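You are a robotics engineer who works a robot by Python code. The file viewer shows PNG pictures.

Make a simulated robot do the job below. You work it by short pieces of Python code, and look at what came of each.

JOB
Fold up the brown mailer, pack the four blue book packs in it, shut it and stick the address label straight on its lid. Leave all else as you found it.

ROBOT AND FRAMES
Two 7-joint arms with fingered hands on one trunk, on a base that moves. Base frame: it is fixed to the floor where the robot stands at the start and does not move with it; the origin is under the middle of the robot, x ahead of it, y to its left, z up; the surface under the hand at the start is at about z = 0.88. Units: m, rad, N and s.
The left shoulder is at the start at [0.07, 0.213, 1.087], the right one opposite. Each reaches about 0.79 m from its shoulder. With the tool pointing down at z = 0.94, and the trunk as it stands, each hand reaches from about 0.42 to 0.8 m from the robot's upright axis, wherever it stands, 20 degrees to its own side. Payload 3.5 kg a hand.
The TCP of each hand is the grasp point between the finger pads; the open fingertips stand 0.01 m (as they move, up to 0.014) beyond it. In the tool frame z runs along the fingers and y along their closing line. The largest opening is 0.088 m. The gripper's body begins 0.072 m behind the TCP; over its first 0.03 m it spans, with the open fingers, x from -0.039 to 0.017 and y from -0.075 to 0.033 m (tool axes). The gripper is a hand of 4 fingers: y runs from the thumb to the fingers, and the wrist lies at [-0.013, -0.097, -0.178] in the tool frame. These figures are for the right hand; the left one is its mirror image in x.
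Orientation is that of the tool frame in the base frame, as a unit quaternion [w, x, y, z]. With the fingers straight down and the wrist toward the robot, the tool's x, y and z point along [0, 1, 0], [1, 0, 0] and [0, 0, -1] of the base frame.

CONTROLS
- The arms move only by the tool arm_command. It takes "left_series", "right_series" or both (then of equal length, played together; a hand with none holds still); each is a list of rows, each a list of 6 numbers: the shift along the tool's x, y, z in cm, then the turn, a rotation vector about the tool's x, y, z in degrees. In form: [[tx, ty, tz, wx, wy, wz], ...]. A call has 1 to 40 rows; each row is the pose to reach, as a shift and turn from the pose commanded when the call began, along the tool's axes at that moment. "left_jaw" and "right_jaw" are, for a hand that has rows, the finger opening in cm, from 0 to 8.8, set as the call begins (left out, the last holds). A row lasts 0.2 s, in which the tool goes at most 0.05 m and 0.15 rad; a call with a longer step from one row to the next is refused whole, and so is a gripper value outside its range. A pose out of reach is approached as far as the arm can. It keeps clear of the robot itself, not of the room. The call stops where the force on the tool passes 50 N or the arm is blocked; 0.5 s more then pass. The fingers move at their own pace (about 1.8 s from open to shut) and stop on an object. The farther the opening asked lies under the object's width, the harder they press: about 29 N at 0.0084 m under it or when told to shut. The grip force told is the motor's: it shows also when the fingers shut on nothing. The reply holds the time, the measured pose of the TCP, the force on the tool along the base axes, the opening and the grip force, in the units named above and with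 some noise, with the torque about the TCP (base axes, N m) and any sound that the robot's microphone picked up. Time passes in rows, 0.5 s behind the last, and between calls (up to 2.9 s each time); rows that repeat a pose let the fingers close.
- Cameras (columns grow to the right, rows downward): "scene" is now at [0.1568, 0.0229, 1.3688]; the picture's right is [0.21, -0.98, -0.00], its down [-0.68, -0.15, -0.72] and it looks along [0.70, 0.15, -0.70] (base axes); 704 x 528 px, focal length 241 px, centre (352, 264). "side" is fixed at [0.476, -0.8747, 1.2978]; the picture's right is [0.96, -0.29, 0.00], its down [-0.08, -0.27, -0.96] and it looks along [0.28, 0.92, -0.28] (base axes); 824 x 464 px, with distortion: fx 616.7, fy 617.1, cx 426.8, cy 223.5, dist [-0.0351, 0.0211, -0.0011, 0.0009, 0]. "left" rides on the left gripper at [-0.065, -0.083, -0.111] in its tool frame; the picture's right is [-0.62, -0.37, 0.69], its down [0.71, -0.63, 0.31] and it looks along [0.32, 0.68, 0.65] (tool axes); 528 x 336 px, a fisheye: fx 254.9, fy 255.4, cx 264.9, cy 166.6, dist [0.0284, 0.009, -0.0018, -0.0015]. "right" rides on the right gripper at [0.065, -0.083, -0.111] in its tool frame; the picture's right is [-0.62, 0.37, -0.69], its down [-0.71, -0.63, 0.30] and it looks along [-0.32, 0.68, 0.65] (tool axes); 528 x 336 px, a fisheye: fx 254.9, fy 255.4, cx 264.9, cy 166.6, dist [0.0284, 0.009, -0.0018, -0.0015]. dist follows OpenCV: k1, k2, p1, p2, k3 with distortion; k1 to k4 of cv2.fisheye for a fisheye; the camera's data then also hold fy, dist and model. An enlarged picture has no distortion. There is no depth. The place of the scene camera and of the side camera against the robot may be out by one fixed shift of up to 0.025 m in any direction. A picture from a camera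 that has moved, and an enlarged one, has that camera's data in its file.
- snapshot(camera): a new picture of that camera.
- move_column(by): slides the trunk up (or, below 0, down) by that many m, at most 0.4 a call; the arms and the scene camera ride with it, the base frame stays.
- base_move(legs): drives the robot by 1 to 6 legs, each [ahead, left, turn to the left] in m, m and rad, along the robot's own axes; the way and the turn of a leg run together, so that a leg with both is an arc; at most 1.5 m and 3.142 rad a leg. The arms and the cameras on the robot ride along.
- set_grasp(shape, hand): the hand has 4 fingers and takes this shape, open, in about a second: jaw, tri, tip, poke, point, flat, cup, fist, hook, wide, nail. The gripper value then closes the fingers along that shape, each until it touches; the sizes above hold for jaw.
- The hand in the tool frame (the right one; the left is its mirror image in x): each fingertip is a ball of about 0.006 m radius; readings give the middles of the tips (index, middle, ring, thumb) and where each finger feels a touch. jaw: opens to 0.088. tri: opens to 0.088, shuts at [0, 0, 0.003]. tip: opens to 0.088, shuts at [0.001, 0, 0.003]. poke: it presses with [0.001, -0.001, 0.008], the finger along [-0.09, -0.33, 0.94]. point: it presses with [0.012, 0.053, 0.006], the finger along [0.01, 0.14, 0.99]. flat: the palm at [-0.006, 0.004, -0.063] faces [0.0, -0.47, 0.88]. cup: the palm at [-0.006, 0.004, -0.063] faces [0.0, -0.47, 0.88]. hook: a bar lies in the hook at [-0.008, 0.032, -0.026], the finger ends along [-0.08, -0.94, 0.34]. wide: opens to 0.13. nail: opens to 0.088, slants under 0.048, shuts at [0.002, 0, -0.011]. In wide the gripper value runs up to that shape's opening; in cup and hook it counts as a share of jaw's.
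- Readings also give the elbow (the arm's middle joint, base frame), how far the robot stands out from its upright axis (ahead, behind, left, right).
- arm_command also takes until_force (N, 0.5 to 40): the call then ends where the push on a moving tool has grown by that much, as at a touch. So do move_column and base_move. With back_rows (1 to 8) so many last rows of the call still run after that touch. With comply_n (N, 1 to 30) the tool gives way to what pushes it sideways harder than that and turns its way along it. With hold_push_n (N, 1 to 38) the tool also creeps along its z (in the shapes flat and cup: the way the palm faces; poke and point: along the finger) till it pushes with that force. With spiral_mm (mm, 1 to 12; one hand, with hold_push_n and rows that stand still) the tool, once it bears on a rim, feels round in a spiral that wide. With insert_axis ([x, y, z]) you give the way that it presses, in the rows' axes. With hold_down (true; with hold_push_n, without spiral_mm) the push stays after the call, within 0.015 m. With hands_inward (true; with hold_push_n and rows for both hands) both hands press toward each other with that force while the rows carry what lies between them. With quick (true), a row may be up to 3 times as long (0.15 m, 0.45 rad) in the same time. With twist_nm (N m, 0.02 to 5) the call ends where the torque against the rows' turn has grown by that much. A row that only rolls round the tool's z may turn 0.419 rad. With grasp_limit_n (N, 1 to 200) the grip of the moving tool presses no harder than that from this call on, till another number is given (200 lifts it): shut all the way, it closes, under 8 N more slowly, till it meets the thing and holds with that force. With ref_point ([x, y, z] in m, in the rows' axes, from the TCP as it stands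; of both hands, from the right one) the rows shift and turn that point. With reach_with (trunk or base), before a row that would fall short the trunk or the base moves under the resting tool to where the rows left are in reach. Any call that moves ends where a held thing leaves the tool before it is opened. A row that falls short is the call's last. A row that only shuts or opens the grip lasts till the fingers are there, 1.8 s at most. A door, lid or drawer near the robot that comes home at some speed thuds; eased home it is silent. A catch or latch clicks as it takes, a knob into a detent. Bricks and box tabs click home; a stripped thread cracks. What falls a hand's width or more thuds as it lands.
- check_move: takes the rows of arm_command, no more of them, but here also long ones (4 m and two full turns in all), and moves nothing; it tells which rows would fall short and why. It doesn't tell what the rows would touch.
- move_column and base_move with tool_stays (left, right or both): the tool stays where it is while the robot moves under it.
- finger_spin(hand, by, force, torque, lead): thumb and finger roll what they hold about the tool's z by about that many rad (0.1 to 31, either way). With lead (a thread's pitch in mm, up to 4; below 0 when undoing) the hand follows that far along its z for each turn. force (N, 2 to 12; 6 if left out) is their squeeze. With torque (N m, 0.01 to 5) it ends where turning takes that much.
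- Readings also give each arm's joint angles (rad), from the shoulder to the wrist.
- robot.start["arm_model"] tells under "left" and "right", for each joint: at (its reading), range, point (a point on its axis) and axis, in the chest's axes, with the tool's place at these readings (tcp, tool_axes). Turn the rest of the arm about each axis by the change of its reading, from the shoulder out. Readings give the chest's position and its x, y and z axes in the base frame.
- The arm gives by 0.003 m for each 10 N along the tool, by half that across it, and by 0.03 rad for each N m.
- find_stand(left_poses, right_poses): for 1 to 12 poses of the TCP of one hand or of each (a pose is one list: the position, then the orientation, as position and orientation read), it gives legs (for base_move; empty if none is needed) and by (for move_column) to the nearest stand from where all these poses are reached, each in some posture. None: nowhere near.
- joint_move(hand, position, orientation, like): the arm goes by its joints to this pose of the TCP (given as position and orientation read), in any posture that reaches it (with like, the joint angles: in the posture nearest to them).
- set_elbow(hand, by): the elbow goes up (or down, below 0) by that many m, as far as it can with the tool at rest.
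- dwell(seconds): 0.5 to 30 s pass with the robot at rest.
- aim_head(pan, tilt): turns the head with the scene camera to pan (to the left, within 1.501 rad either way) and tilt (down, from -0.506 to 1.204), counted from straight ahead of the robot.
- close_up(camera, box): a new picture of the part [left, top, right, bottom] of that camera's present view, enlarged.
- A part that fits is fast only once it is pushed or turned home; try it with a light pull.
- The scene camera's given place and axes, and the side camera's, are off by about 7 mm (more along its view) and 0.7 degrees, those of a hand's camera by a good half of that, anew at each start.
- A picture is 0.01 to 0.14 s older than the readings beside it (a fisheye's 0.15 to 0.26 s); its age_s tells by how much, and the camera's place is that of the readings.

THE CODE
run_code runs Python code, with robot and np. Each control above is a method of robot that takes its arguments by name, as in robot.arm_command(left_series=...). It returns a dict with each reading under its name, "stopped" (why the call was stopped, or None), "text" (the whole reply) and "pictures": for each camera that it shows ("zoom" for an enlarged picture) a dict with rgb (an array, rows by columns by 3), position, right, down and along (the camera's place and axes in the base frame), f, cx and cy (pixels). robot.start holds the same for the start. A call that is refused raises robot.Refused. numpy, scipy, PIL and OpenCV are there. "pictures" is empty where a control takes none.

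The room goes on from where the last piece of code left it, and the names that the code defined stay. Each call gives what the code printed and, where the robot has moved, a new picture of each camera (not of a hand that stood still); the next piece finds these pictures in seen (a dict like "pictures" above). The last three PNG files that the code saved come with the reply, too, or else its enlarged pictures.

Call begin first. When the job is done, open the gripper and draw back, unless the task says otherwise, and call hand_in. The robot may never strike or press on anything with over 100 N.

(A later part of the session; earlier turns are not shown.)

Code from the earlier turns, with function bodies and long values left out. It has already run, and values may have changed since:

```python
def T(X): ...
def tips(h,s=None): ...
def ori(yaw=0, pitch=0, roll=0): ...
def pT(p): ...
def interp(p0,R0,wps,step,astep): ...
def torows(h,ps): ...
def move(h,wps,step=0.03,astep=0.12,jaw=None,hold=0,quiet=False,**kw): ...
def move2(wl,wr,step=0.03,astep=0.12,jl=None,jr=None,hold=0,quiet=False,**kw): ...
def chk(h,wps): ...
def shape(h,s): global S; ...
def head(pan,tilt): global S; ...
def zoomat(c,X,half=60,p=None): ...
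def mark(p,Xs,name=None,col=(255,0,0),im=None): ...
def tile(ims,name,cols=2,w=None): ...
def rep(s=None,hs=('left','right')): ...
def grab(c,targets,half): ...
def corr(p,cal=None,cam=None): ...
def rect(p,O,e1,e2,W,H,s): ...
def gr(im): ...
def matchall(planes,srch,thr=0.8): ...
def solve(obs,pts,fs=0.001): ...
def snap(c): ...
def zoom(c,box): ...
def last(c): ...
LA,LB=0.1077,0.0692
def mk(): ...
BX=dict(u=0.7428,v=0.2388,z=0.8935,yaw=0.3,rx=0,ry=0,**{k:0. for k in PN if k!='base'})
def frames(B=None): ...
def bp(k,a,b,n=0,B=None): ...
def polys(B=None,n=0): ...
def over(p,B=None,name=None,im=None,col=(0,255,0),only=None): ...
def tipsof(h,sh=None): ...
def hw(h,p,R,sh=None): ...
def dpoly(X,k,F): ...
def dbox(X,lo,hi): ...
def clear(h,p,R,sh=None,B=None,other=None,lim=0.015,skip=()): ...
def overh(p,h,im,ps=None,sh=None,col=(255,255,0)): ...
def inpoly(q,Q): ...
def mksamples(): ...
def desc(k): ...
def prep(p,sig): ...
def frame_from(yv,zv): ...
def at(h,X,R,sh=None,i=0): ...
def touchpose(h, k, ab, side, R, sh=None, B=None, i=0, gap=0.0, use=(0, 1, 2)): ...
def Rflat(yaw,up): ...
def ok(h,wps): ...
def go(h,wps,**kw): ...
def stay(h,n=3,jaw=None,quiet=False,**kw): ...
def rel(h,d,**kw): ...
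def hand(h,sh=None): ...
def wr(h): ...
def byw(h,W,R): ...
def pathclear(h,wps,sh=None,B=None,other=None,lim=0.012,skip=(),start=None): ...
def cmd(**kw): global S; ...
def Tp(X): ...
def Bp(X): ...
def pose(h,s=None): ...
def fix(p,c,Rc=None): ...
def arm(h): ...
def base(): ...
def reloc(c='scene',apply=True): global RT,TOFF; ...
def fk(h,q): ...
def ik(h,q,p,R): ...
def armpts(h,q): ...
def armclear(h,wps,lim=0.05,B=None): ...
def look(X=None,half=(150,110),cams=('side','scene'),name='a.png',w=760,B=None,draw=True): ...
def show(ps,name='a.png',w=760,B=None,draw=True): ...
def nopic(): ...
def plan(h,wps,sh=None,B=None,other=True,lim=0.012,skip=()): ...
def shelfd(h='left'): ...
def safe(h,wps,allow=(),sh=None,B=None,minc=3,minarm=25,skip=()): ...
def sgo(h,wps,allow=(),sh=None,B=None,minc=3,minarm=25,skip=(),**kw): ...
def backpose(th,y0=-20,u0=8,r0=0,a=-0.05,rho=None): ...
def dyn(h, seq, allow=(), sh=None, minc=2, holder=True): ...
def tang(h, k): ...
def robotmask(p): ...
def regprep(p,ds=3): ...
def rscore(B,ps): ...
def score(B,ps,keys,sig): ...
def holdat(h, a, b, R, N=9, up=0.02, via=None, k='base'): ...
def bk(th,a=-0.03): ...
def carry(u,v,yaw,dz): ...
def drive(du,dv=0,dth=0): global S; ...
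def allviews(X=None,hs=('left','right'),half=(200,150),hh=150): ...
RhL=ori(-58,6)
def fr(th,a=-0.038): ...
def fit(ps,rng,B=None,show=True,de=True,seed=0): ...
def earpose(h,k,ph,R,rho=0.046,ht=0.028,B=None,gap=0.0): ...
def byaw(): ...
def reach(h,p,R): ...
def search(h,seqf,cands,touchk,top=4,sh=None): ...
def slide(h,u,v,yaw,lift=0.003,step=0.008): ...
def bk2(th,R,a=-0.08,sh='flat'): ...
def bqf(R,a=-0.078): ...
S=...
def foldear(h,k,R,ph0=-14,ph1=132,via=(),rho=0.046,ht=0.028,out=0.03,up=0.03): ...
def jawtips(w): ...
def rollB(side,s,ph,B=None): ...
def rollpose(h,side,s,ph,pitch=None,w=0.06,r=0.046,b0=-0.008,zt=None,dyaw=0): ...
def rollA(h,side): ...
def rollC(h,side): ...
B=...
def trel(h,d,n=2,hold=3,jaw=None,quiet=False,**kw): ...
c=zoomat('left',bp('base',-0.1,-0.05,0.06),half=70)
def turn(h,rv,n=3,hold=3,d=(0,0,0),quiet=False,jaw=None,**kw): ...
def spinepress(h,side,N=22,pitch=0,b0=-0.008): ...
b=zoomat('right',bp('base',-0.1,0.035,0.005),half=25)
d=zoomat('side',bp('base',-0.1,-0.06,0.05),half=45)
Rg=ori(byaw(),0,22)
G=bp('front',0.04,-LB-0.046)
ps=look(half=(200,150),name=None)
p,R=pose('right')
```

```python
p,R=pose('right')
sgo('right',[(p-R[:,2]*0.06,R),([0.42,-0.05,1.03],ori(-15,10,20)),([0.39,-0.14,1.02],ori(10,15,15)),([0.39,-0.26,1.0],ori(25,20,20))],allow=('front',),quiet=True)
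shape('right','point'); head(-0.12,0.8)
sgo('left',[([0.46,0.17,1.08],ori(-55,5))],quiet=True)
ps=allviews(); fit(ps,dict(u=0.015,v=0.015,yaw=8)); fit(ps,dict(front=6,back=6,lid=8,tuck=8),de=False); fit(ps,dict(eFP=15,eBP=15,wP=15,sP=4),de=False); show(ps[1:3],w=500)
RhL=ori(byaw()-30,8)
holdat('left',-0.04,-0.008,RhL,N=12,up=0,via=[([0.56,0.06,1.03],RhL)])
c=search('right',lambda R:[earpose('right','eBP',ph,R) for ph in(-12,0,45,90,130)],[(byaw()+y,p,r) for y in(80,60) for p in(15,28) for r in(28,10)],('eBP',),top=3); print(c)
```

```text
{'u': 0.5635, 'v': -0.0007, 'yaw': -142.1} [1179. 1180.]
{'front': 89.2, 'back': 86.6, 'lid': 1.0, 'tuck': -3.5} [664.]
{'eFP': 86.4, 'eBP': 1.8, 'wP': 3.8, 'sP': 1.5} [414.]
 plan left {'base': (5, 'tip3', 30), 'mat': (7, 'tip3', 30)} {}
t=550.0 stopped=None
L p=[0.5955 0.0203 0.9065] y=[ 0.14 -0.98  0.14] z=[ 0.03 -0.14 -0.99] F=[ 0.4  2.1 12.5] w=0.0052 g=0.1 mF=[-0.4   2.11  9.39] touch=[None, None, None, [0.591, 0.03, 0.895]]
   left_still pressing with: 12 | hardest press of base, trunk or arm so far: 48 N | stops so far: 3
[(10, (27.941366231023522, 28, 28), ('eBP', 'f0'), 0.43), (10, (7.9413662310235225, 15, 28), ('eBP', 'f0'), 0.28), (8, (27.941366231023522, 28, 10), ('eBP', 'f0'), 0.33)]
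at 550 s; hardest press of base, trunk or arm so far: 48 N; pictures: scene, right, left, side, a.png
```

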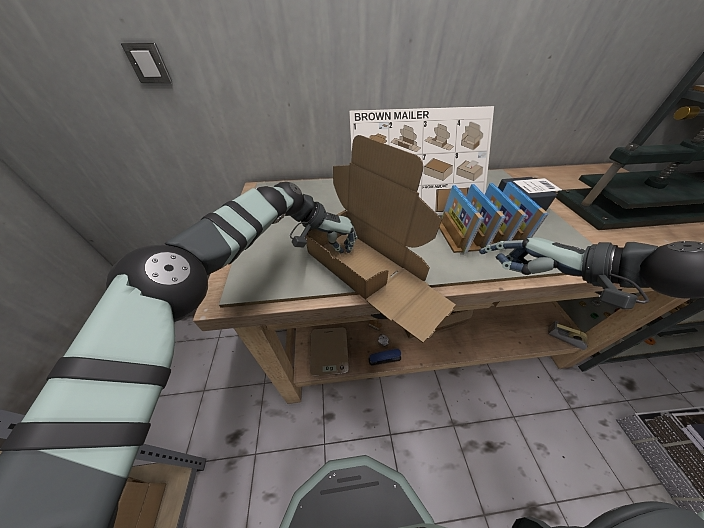

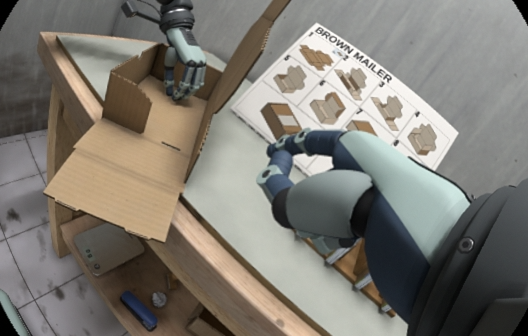

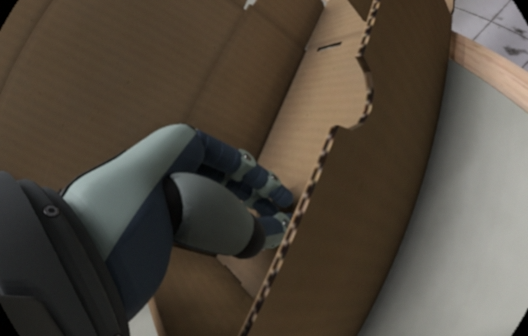

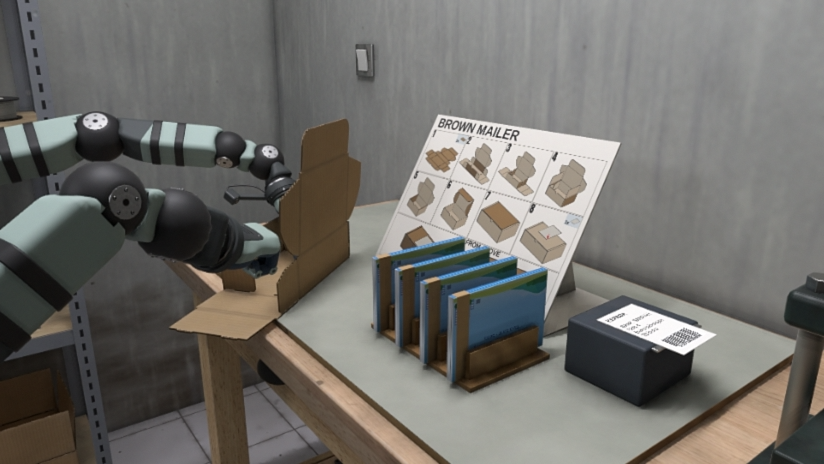

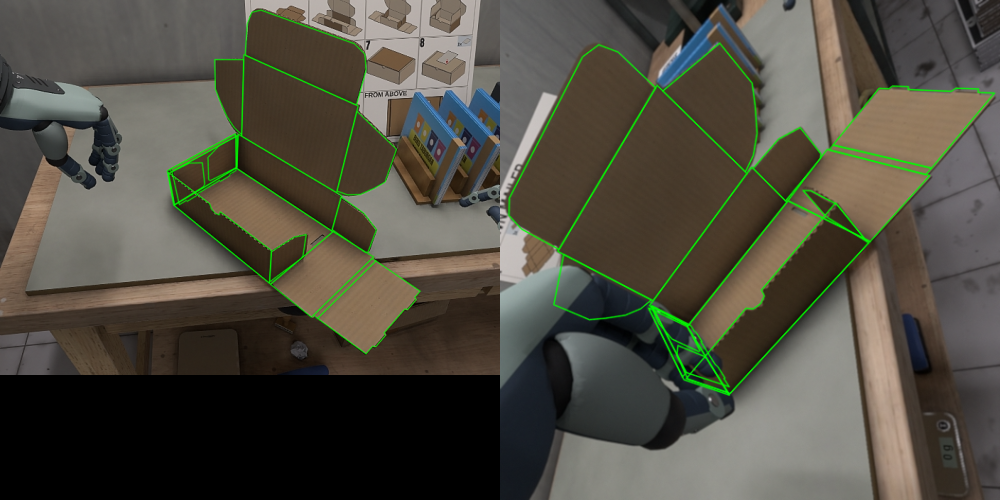

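```python
rep()
print(BX)
ps=allviews(bp('base',0,0,0,BX),0.25)
show(ps,B=BX)
import inspect
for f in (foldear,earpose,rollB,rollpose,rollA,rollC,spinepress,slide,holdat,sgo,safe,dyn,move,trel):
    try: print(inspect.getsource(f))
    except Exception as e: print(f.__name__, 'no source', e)
```

```text
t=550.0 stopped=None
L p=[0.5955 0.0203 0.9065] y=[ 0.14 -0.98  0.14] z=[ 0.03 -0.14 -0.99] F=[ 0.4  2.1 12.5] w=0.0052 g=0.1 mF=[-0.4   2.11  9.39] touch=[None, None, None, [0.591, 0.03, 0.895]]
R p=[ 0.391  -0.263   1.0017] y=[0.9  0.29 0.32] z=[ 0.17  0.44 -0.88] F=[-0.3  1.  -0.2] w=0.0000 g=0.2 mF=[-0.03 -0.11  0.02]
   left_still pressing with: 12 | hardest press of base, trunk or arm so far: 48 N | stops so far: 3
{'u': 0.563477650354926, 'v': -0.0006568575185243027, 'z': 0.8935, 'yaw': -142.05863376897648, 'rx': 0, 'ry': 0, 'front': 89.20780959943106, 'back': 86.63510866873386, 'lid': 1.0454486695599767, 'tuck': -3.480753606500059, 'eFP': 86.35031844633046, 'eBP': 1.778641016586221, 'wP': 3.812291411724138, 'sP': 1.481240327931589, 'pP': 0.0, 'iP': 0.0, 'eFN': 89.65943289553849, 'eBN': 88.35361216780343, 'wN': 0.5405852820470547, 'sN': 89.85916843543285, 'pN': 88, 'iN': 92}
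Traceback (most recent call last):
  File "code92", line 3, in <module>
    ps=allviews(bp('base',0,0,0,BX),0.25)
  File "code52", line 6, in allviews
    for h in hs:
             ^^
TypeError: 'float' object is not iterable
at 550 s; hardest press of base, trunk or arm so far: 48 N; pictures: 950_zoom.png, 952_zoom.png
```

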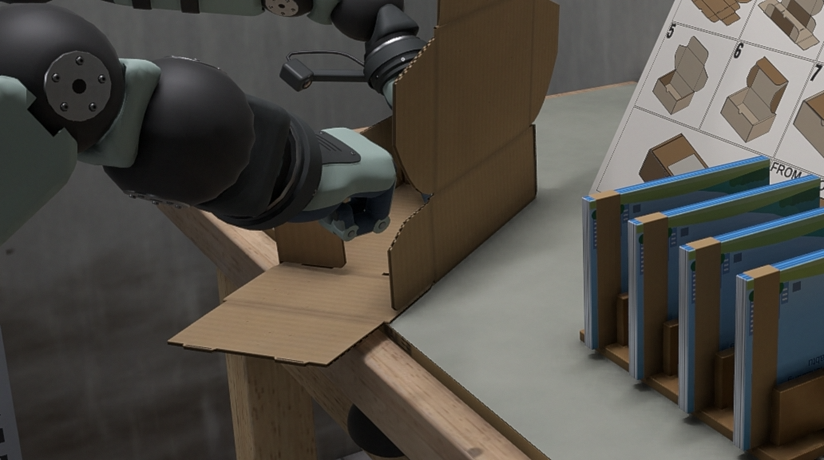

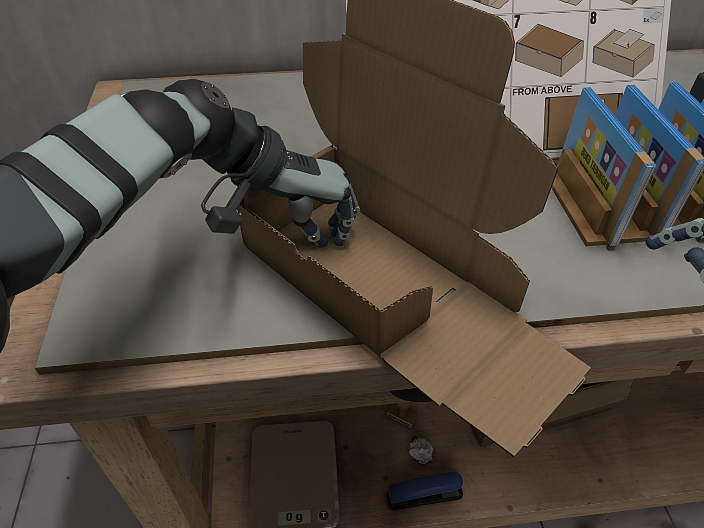

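```python
import inspect
nopic()
```

```text
at 550 s; hardest press of base, trunk or arm so far: 48 N; pictures: n.png
```

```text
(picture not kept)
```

```python
foldear('right','eBP',ori(28,28,28),up=0.0)
rep()
ps=look(bp('base',0.05,0,0.03))
```

```text
plan right {'eBP': (10, 'tip3', 16)} {}
 dyn {} holder {} arm {}
[57.1] [-0.2 -1.1 -0.4]
[136.5] [-1.   0.3 -0.2]
t=561.7 stopped=None
L p=[0.5949 0.0204 0.9066] y=[ 0.14 -0.98  0.14] z=[ 0.03 -0.14 -0.99] F=[ 1.4  0.9 13.5] w=0.0038 g=0.1 touch=[None, None, None, [0.59, 0.031, 0.895]]
R p=[ 0.4059 -0.1472  0.9578] y=[0.89 0.22 0.41] z=[ 0.22  0.59 -0.78] F=[-0.1 -0.3 -0.7] w=0.0807 g=0.1
   left_still pressing with: 12 | hardest press of base, trunk or arm so far: 48 N | stops so far: 3
at 562 s; hardest press of base, trunk or arm so far: 48 N; pictures: scene, right, side, a.png
```

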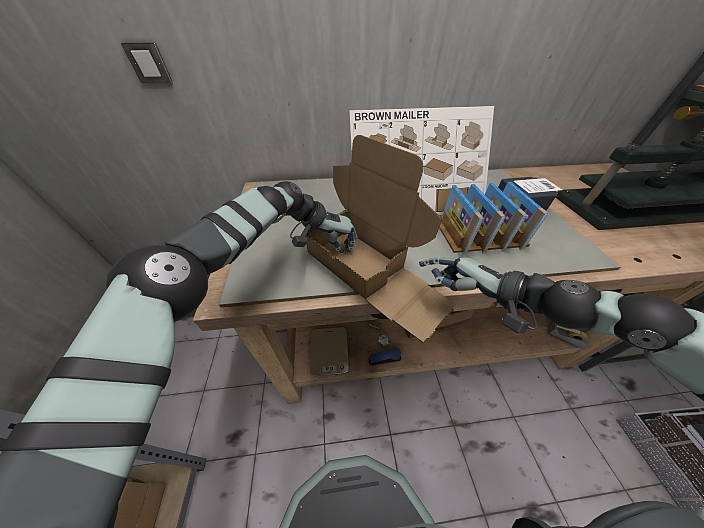

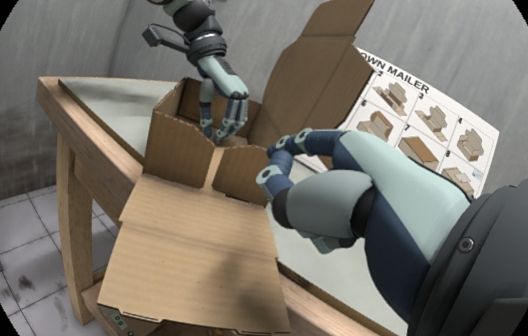

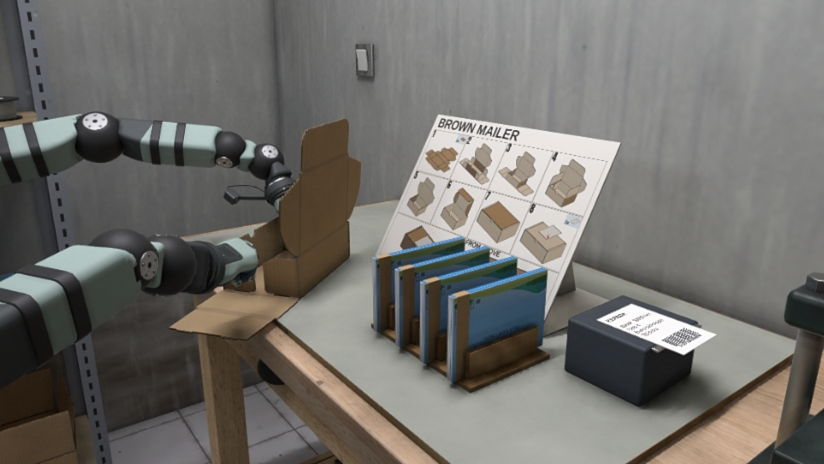

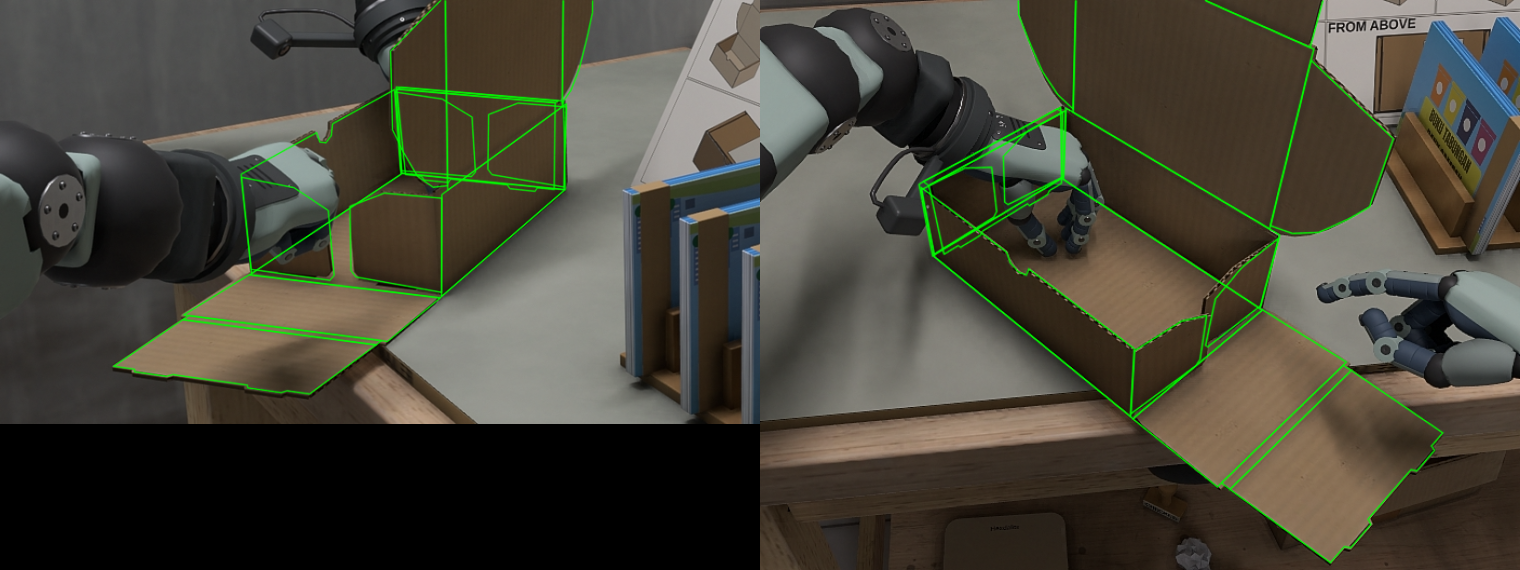

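```python
r=fit(ps,{'u':0.004,'v':0.004,'yaw':2,'eBP':10,'eFP':8,'sP':4})
print(BX)
A=rollA('right','P'); C=rollC('right','P')
ad=frames()['base'][0][:,0]
p0,R0=A[0][:2]
print(p0, ad)
wps=[(p0+ad*0.06+[0,0,0.05],R0),(p0+ad*0.06+[0,0,0.03],R0),(p0+ad*0.055-[0,0,0.022],R0),(p0-[0,0,0.014],R0)]
print(ok('right',wps+[x[:2] for x in A]+[x[:2] for x in C]))
for x in A[::4]+C[::2]: print(x[0].round(3), reach('right',x[0],x[1]))
nopic()
```

```text
{'u': 0.5634, 'v': -0.0012, 'yaw': -142.1, 'eBP': 91.1, 'eFP': 86.5, 'sP': 1.7} [829. 816.]
{'u': 0.5634088852286435, 'v': -0.0011603919223118534, 'z': 0.8935, 'yaw': -142.0568763082736, 'rx': 0, 'ry': 0, 'front': 89.20780959943106, 'back': 86.63510866873386, 'lid': 1.0454486695599767, 'tuck': -3.480753606500059, 'eFP': 86.46327422290479, 'eBP': 91.10872509026329, 'wP': 3.812291411724138, 'sP': 1.6785418019098026, 'pP': 0.0, 'iP': 0.0, 'eFN': 89.65943289553849, 'eBN': 88.35361216780343, 'wN': 0.5405852820470547, 'sN': 89.85916843543285, 'pN': 88, 'iN': 92}
[ 0.3627 -0.1475  0.839 ] [-0.7886 -0.6149  0.    ]
True
[ 0.363 -0.147  0.839] (np.True_, 9.785786149629772e-05)
[ 0.365 -0.146  0.908] (np.True_, 0.15670424096065538)
[ 0.388 -0.127  0.962] (np.True_, 0.011377236874634988)
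[ 0.421 -0.102  0.991] (np.True_, 0.07879811322988761)
[ 0.46  -0.072  0.999] (np.True_, 0.2268421473985236)
[ 0.478 -0.057  0.984] (np.True_, 0.2950283937164815)
[ 0.489 -0.049  0.961] (np.True_, 0.3452830030178302)
[ 0.49  -0.048  0.945] (np.True_, 0.38108447893844)
[ 0.486 -0.052  0.931] (np.True_, 0.37815116299280493)
[ 0.48  -0.056  0.923] (np.True_, 0.39798091536844193)
at 562 s; hardest press of base, trunk or arm so far: 48 N; pictures: scene, side, n.png
```

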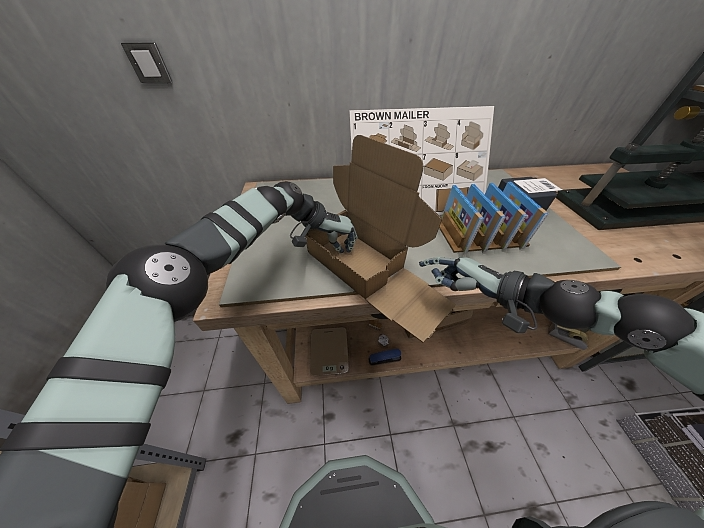

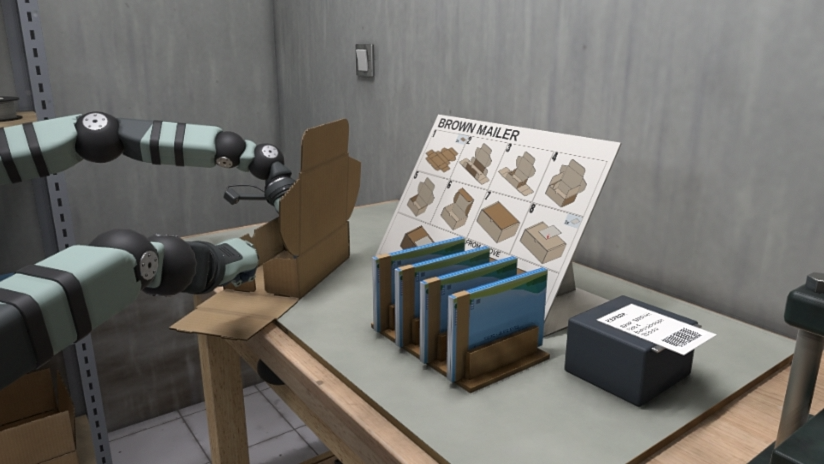

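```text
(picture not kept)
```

```python
stay('left',5,hold_push_n=15,hold_down=True)
p,R=pose('right')
sgo('right',[(p+ad*0.06+[0,0,0.02],R)],quiet=True)
shape('right','jaw'); stay('right',4,jaw=0.06,quiet=True)
sgo('right',[(p0+ad*0.08+[0,0,0.11],R0),(p0+ad*0.06+[0,0,0.03],R0),(p0+ad*0.055-[0,0,0.022],R0),(p0-[0,0,0.014],R0)],step=0.025)
w=dyn('right',[x[:3] for x in A[:17]],allow=('iP',))
ps=look(bp('base',0.12,0,0.0))
```

```text
t=562.9 stopped=None
L p=[0.596  0.0194 0.9064] y=[ 0.14 -0.98  0.14] z=[ 0.03 -0.14 -0.99] F=[ 0.3  0.5 15. ] w=0.0083 g=0.0 mF=[-0.13  1.45 13.39] touch=[None, None, None, [0.591, 0.029, 0.896]]
   left_still pressing with: 15 | hardest press of base, trunk or arm so far: 48 N | stops so far: 3
 plan right {'iP': (7, 'f2', 32)} {}
t=570.5 stopped=None
R p=[ 0.3648 -0.1465  0.8283] y=[0.24 0.19 0.95] z=[ 0.75  0.59 -0.31] F=[0.3 0.4 0.5] w=0.0590 g=0.1
   left_still pressing with: 15 | hardest press of base, trunk or arm so far: 48 N | stops so far: 3
 dyn {} holder {} arm {}
at 570 s; hardest press of base, trunk or arm so far: 48 N; pictures: scene, right, side, a.png
```

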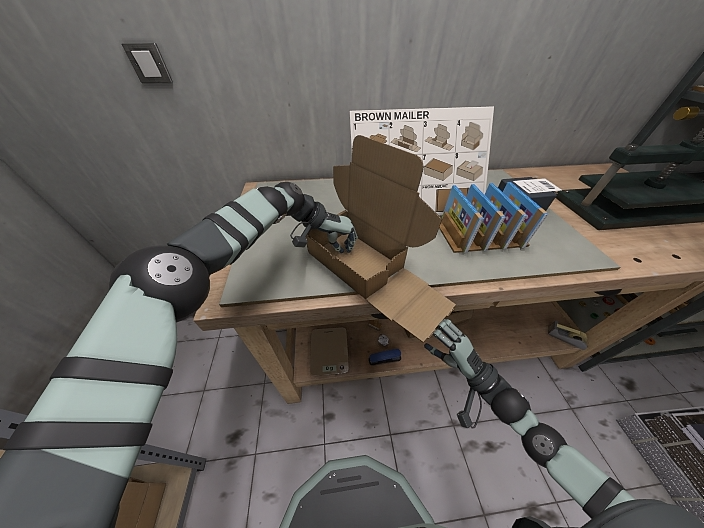

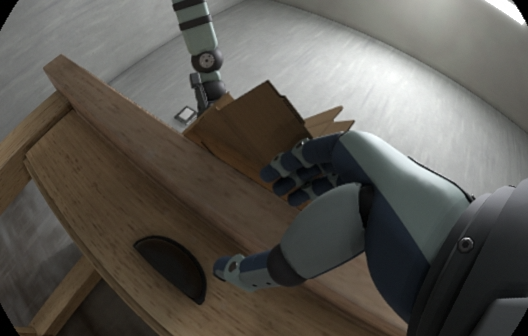

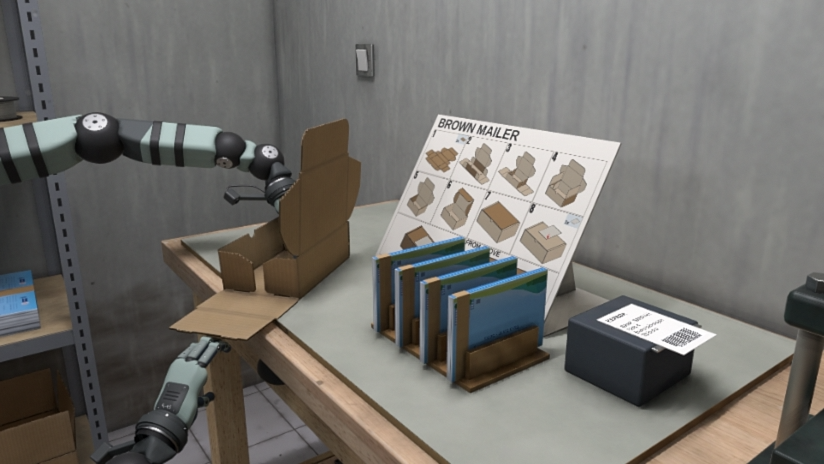

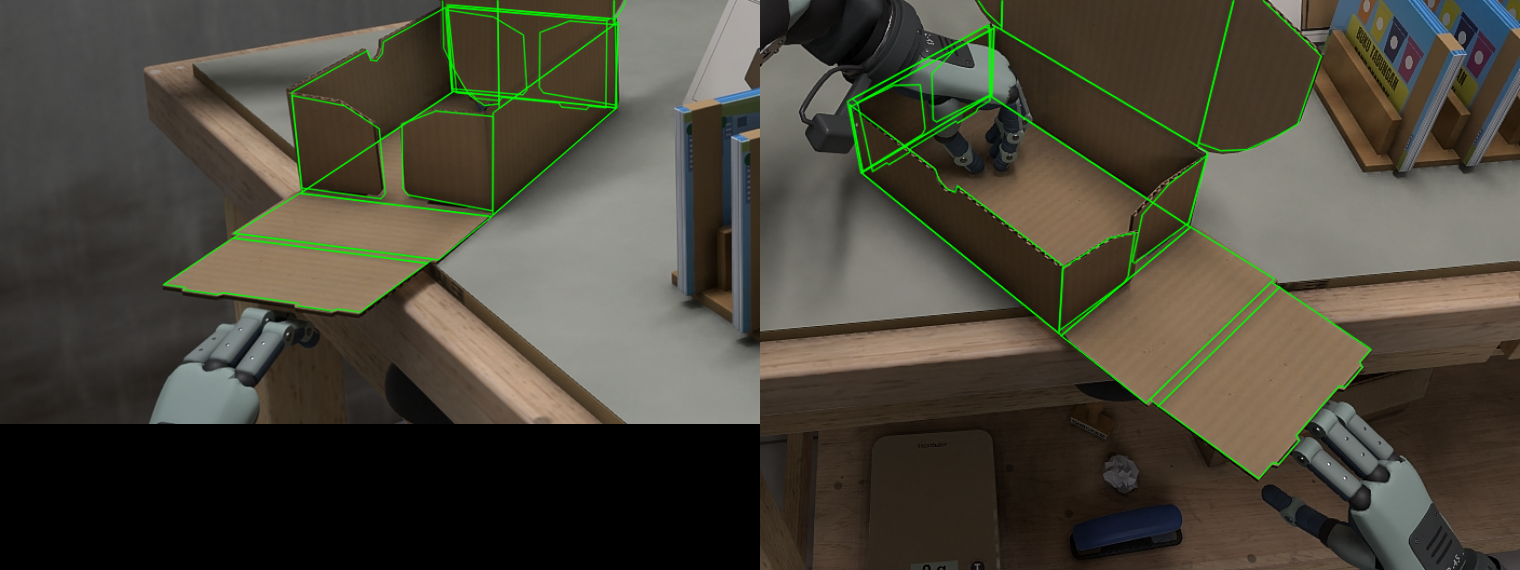

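```python
move('right',w[:9],step=0.012,hold=2)
move('right',w[9:17],step=0.012,hold=3)
Bn=A[16][2]
ps=look(bp('base',0.10,0,0.06),B=Bn)
```

```text
t=574.5 stopped=None
R p=[ 0.3886 -0.1269  0.9605] y=[0.53 0.42 0.74] z=[ 0.58  0.45 -0.68] F=[-0.4 -0.6 -0.4] w=0.0589 g=0.1 mF=[-0.19 -0.23 -0.17] touch=[None, [0.42, -0.115, 1.001], None, None]
   left_still pressing with: 15 | hardest press of base, trunk or arm so far: 48 N | stops so far: 3
t=578.5 stopped=None
R p=[ 0.4595 -0.0709  0.9974] y=[0.66 0.51 0.55] z=[ 0.43  0.34 -0.84] F=[-2.2 -1.9  0.2] w=0.0579 g=0.2 mF=[-1.75 -1.23  0.41] touch=[[0.484, -0.042, 1.011], None, None, None]
   left_still pressing with: 15 | hardest press of base, trunk or arm so far: 48 N | stops so far: 3
at 579 s; hardest press of base, trunk or arm so far: 48 N; pictures: scene, right, side, a.png
```

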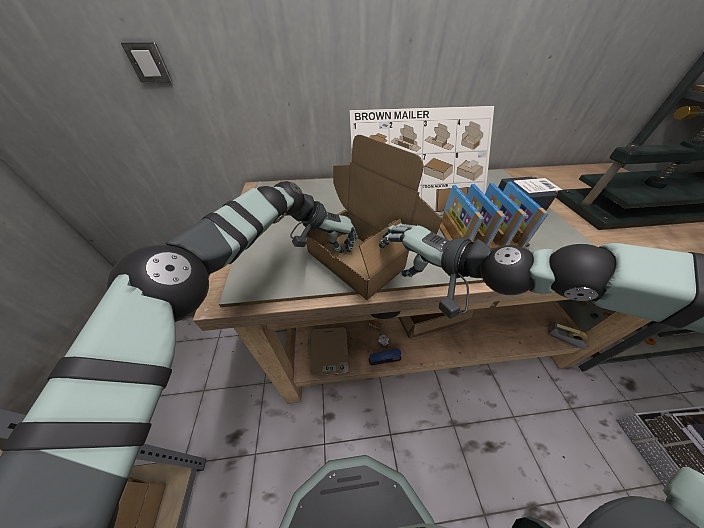

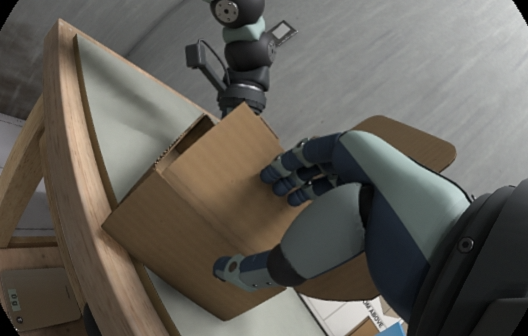

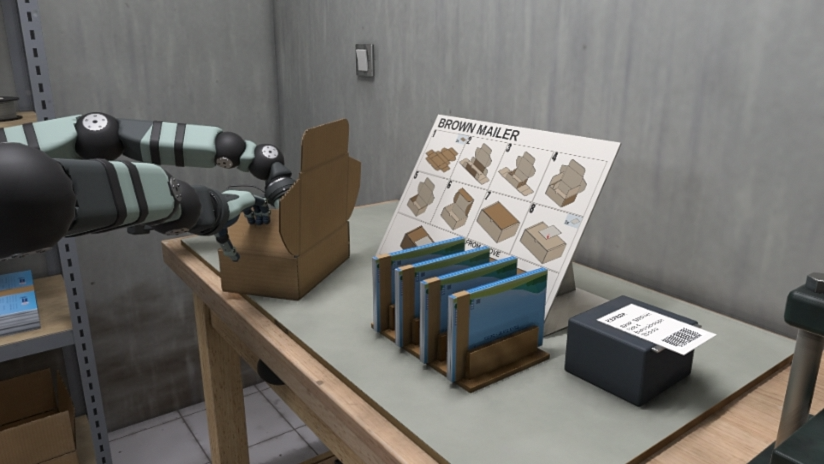

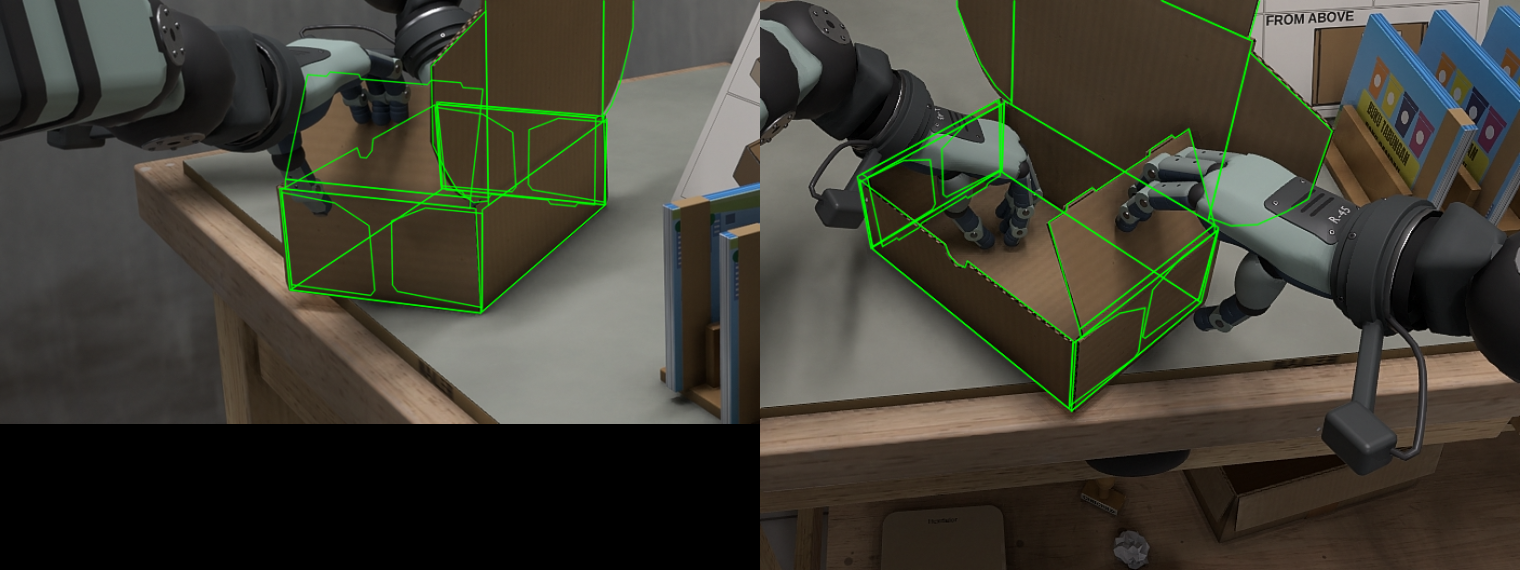

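```python
w2=dyn('right',[x[:3] for x in A[17:]],allow=('iP',))
move('right',w2,step=0.008,astep=0.06,hold=3)
p,R,B,ww=C[0]
move('right',[(p,R)],jaw=ww+0.0015,step=0.004,astep=0.06,hold=3)
print([round(c[3],4) for c in C])
ps=look(bp('base',0.10,0,0.06),B=B)
```

```text
dyn {'sP': (3, 'tip3', 6), 'eFP': (1, 'tip3', 6)} holder {} arm {}
Traceback (most recent call last):
  File "code98", line 1, in <module>
    w2=dyn('right',[x[:3] for x in A[17:]],allow=('iP',))
  File "code35", line 15, in dyn
    if not g or any(v[0]<minc for v in best.values()) or any(v<25 for v in ac.values()): raise RuntimeError('unsafe')
                                                                                         ^^^^^^^^^^^^^^^^^^^^^^^^^^^^
RuntimeError: unsafe
at 579 s; hardest press of base, trunk or arm so far: 48 N; pictures: scene, side
```

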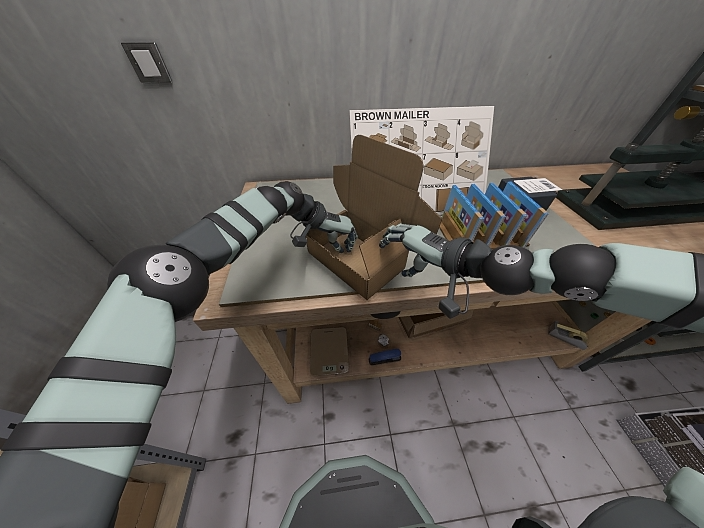

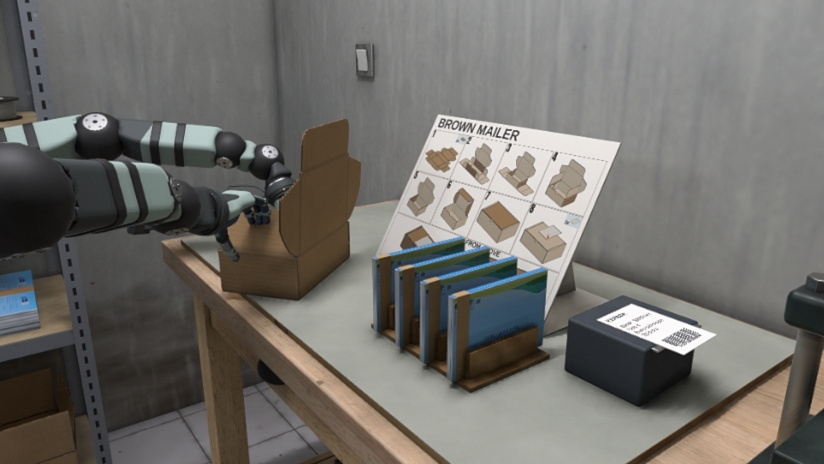

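```python
w2=[x[:2] for x in A[17:]]
move('right',w2,step=0.008,astep=0.06,hold=3)
p,R,B,ww=C[0]
move('right',[(p,R)],jaw=ww+0.0015,step=0.004,astep=0.06,hold=3)
print([round(c[3],4) for c in C])
ps=look(bp('base',0.10,0,0.06),B=B)
```

```text
t=580.7 stopped=None
R p=[ 0.4858 -0.0515  0.968 ] y=[0.66 0.52 0.54] z=[ 0.43  0.33 -0.84] F=[-0.6 -1.1  1.1] w=0.0592 g=0.2 mF=[-0.88 -0.83  1.59] touch=[None, [0.519, -0.036, 0.979], None, None]
   left_still pressing with: 15 | hardest press of base, trunk or arm so far: 48 N | stops so far: 3
t=582.4 stopped=None
R p=[ 0.4897 -0.048   0.9617] y=[0.66 0.51 0.54] z=[ 0.43  0.33 -0.84] F=[-1.  -2.   2.1] w=0.0613 g=2.5 mF=[-0.89 -1.03  2.  ] touch=[None, [0.523, -0.035, 0.973], None, [0.471, -0.061, 0.939]]
   left_still pressing with: 15 | hardest press of base, trunk or arm so far: 48 N | stops so far: 3
[np.float64(0.057), np.float64(0.0537), np.float64(0.0486), np.float64(0.0415), np.float64(0.0339), np.float64(0.0257), np.float64(0.018), np.float64(0.0098)]
at 582 s; hardest press of base, trunk or arm so far: 48 N; pictures: scene, right, side, a.png
```

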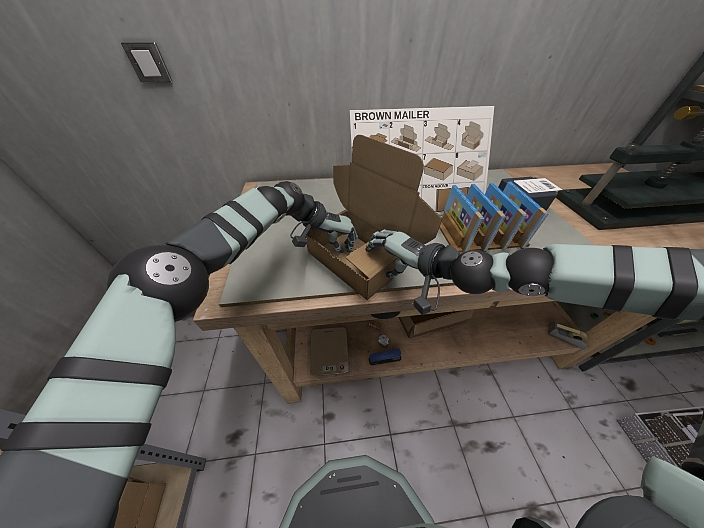

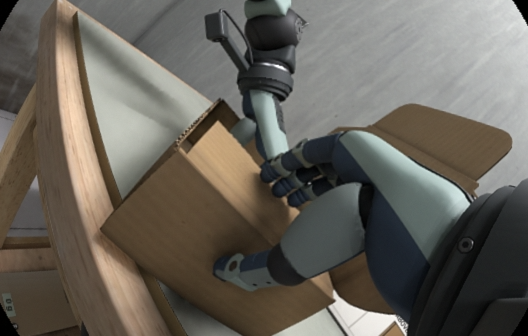

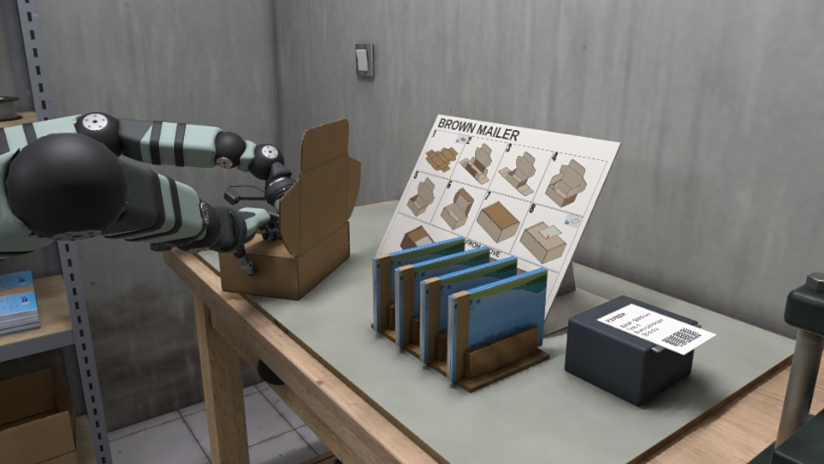

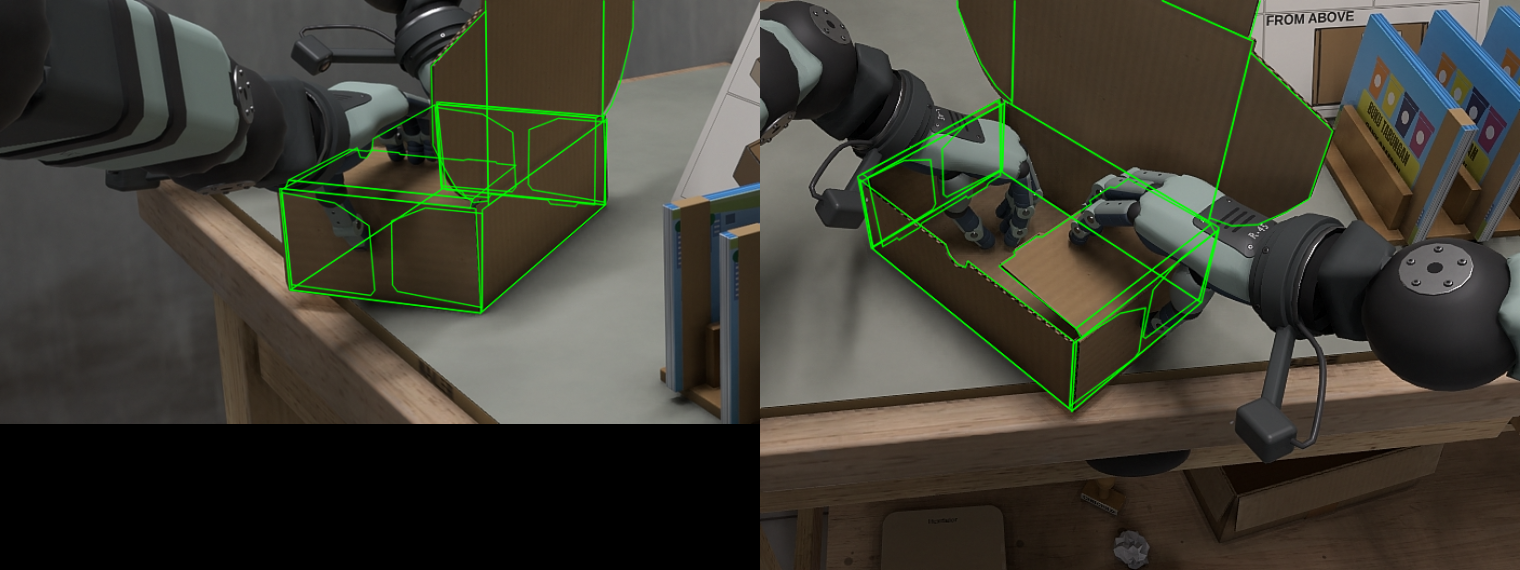

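```python
for p,R,B,ww in C[1:6]:
    move('right',[(p,R)],jaw=ww+0.0015,step=0.004,astep=0.06,hold=3,grasp_limit_n=30)
ps=look(bp('base',0.10,0,0.04),B=B)
```

```text
t=584.1 stopped=None
R p=[ 0.4897 -0.0516  0.9515] y=[0.72 0.56 0.42] z=[ 0.33  0.26 -0.91] F=[-0.3 -0.7  2.8] w=0.0491 g=1.1 mF=[-1.82 -0.15  2.83] touch=[[0.508, -0.032, 0.956], None, [0.524, -0.057, 0.955], [0.472, -0.065, 0.935]]
   left_still pressing with: 15 | hardest press of base, trunk or arm so far: 48 N | stops so far: 3
t=585.8 stopped=None
R p=[ 0.49   -0.0479  0.9468] y=[0.76 0.58 0.3 ] z=[ 0.24  0.18 -0.95] F=[ 0.7 -0.2  0.9] w=0.0501 g=0.1 mF=[ 0.16 -0.01  1.59] touch=[[0.508, -0.028, 0.948], None, [0.524, -0.053, 0.948], [0.471, -0.062, 0.934]]
   left_still pressing with: 15 | hardest press of base, trunk or arm so far: 48 N | stops so far: 3
t=587.5 stopped=None
R p=[ 0.4893 -0.0488  0.9372] y=[0.77 0.61 0.18] z=[ 0.14  0.11 -0.98] F=[-1.3 -1.   3.8] w=0.0423 g=1.2 mF=[-2.05 -2.08  4.19] touch=[[0.504, -0.031, 0.935], None, [0.518, -0.055, 0.938], [0.47, -0.064, 0.929]]
   left_still pressing with: 15 | hardest press of base, trunk or arm so far: 48 N | stops so far: 3
t=589.0 stopped=None
R p=[ 0.4869 -0.051   0.9316] y=[0.79 0.62 0.06] z=[ 0.04  0.04 -1.  ] F=[-0.4 -0.   2.4] w=0.0317 g=1.4 mF=[-2.13 -1.71  3.04] touch=[[0.496, -0.037, 0.927], [0.505, -0.048, 0.927], None, [0.472, -0.063, 0.927]]
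   left_still pressing with: 15 | hardest press of base, trunk or arm so far: 48 N | stops so far: 3
t=590.7 stopped=None
R p=[ 0.4821 -0.0522  0.9255] y=[ 0.79  0.62 -0.03] z=[-0.02 -0.03 -1.  ] F=[-0.1  0.1  1.9] w=0.0261 g=0.7 mF=[-0.92 -1.26  4.23] touch=[[0.488, -0.041, 0.92], [0.497, -0.052, 0.921], None, [0.471, -0.061, 0.924]]
   left_still pressing with: 15 | hardest press of base, trunk or arm so far: 48 N | stops so far: 3
at 591 s; hardest press of base, trunk or arm so far: 48 N; pictures: scene, right, side, a.png
```

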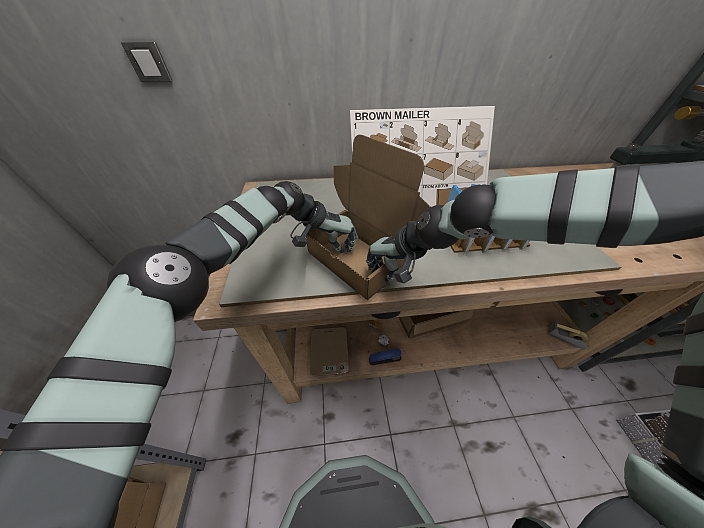

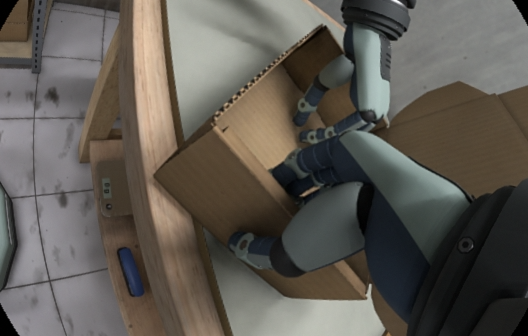

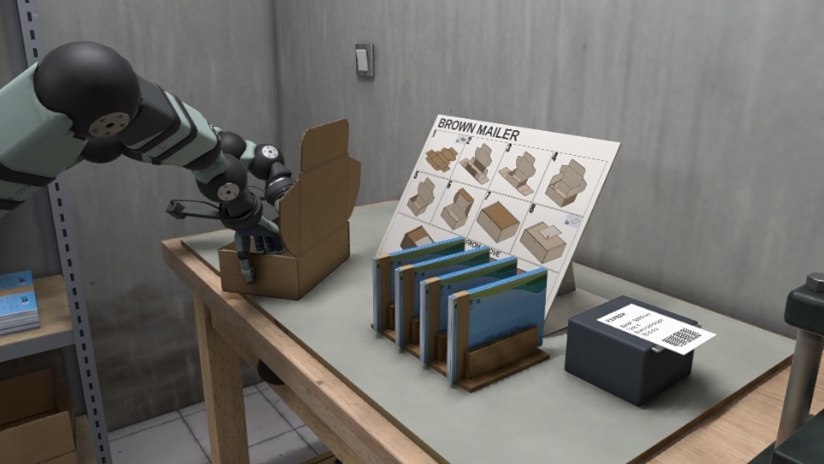

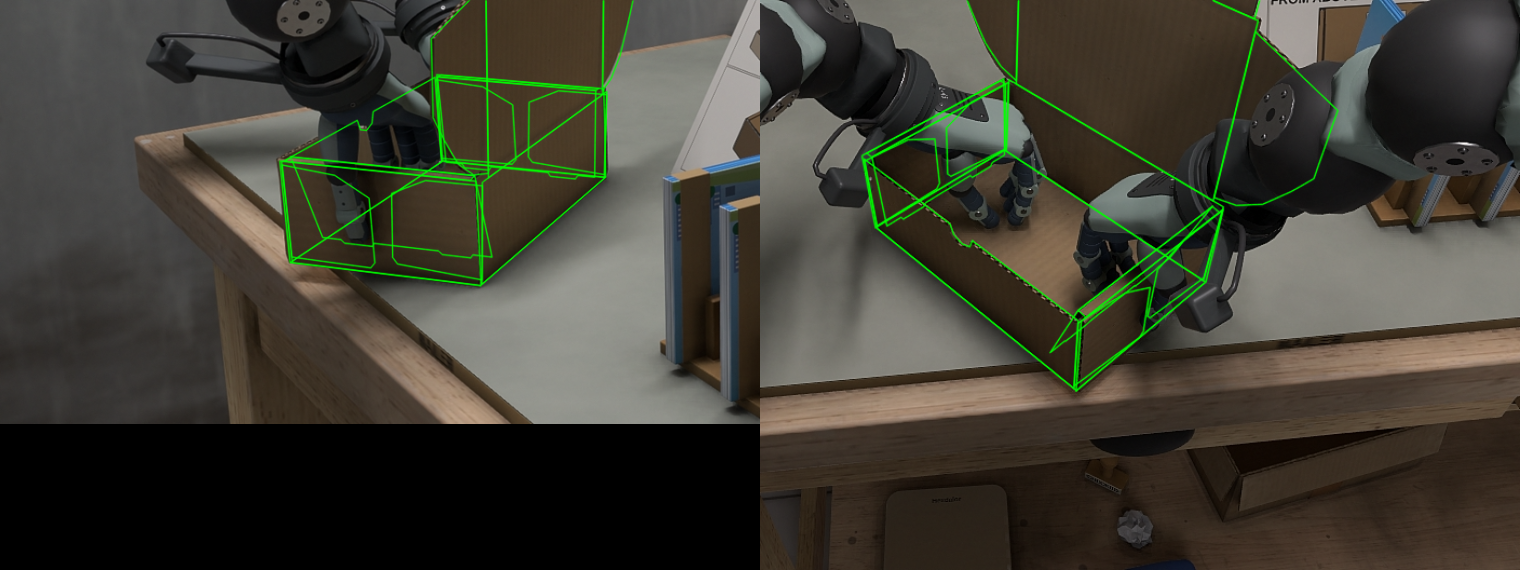

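```python
p,R,B,ww=C[6]
move('right',[(p+[0,0,0.002],R)],jaw=ww+0.0015,step=0.004,astep=0.06,hold=3)
p,R,B,ww=C[7]
move('right',[(p+[0,0,0.004],R)],jaw=ww+0.0015,step=0.003,astep=0.06,hold=4)
print(S['text'][-400:])
ps=look(bp('base',0.10,0,0.04),B=B)
```

```text
t=592.2 stopped=None
R p=[ 0.4792 -0.0551  0.9243] y=[ 0.79  0.61 -0.09] z=[-0.07 -0.05 -1.  ] F=[3.3 5.4 1.6] w=0.0222 g=7.7 mF=[3.44 4.31 1.91] touch=[[0.486, -0.043, 0.918], [0.495, -0.053, 0.918], [0.502, -0.067, 0.921], [0.47, -0.062, 0.925]]
   left_still pressing with: 15 | hardest press of base, trunk or arm so far: 48 N | stops so far: 3
t=593.9 stopped=None
R p=[ 0.4753 -0.0624  0.9243] y=[ 0.78  0.61 -0.16] z=[-0.12 -0.1  -0.99] F=[ 0.4  1.6 -0.1] w=0.0153 g=11.3 mF=[-0.52  2.15  0.68] touch=[[0.475, -0.055, 0.92], [0.484, -0.067, 0.921], None, [0.471, -0.065, 0.926]]
   left_still pressing with: 15 | heard: click, click | hardest press of base, trunk or arm so far: 48 N | stops so far: 3
 z of: [1.745, -2.443]
trunk travel left (down, up): [-0.64, 0.2]
robot x, y, heading: [-0.0566, 0.0342, 0.375]
stands out: [0.672, 0.265, 0.279, 0.409]
chest position: [-0.0549, 0.0358, 1.0762]
chest axes: [[0.9309, 0.3652, -0.0017], [-0.3652, 0.9309, 0.0001], [0.0016, 0.0005, 1.0]]
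head pan, tilt: [-0.12, 0.798]
heard: click, click
hardest press of base, trunk or arm so far: 48 N
stops so far: 3
at 594 s; hardest press of base, trunk or arm so far: 48 N; pictures: scene, right, side, a.png
```

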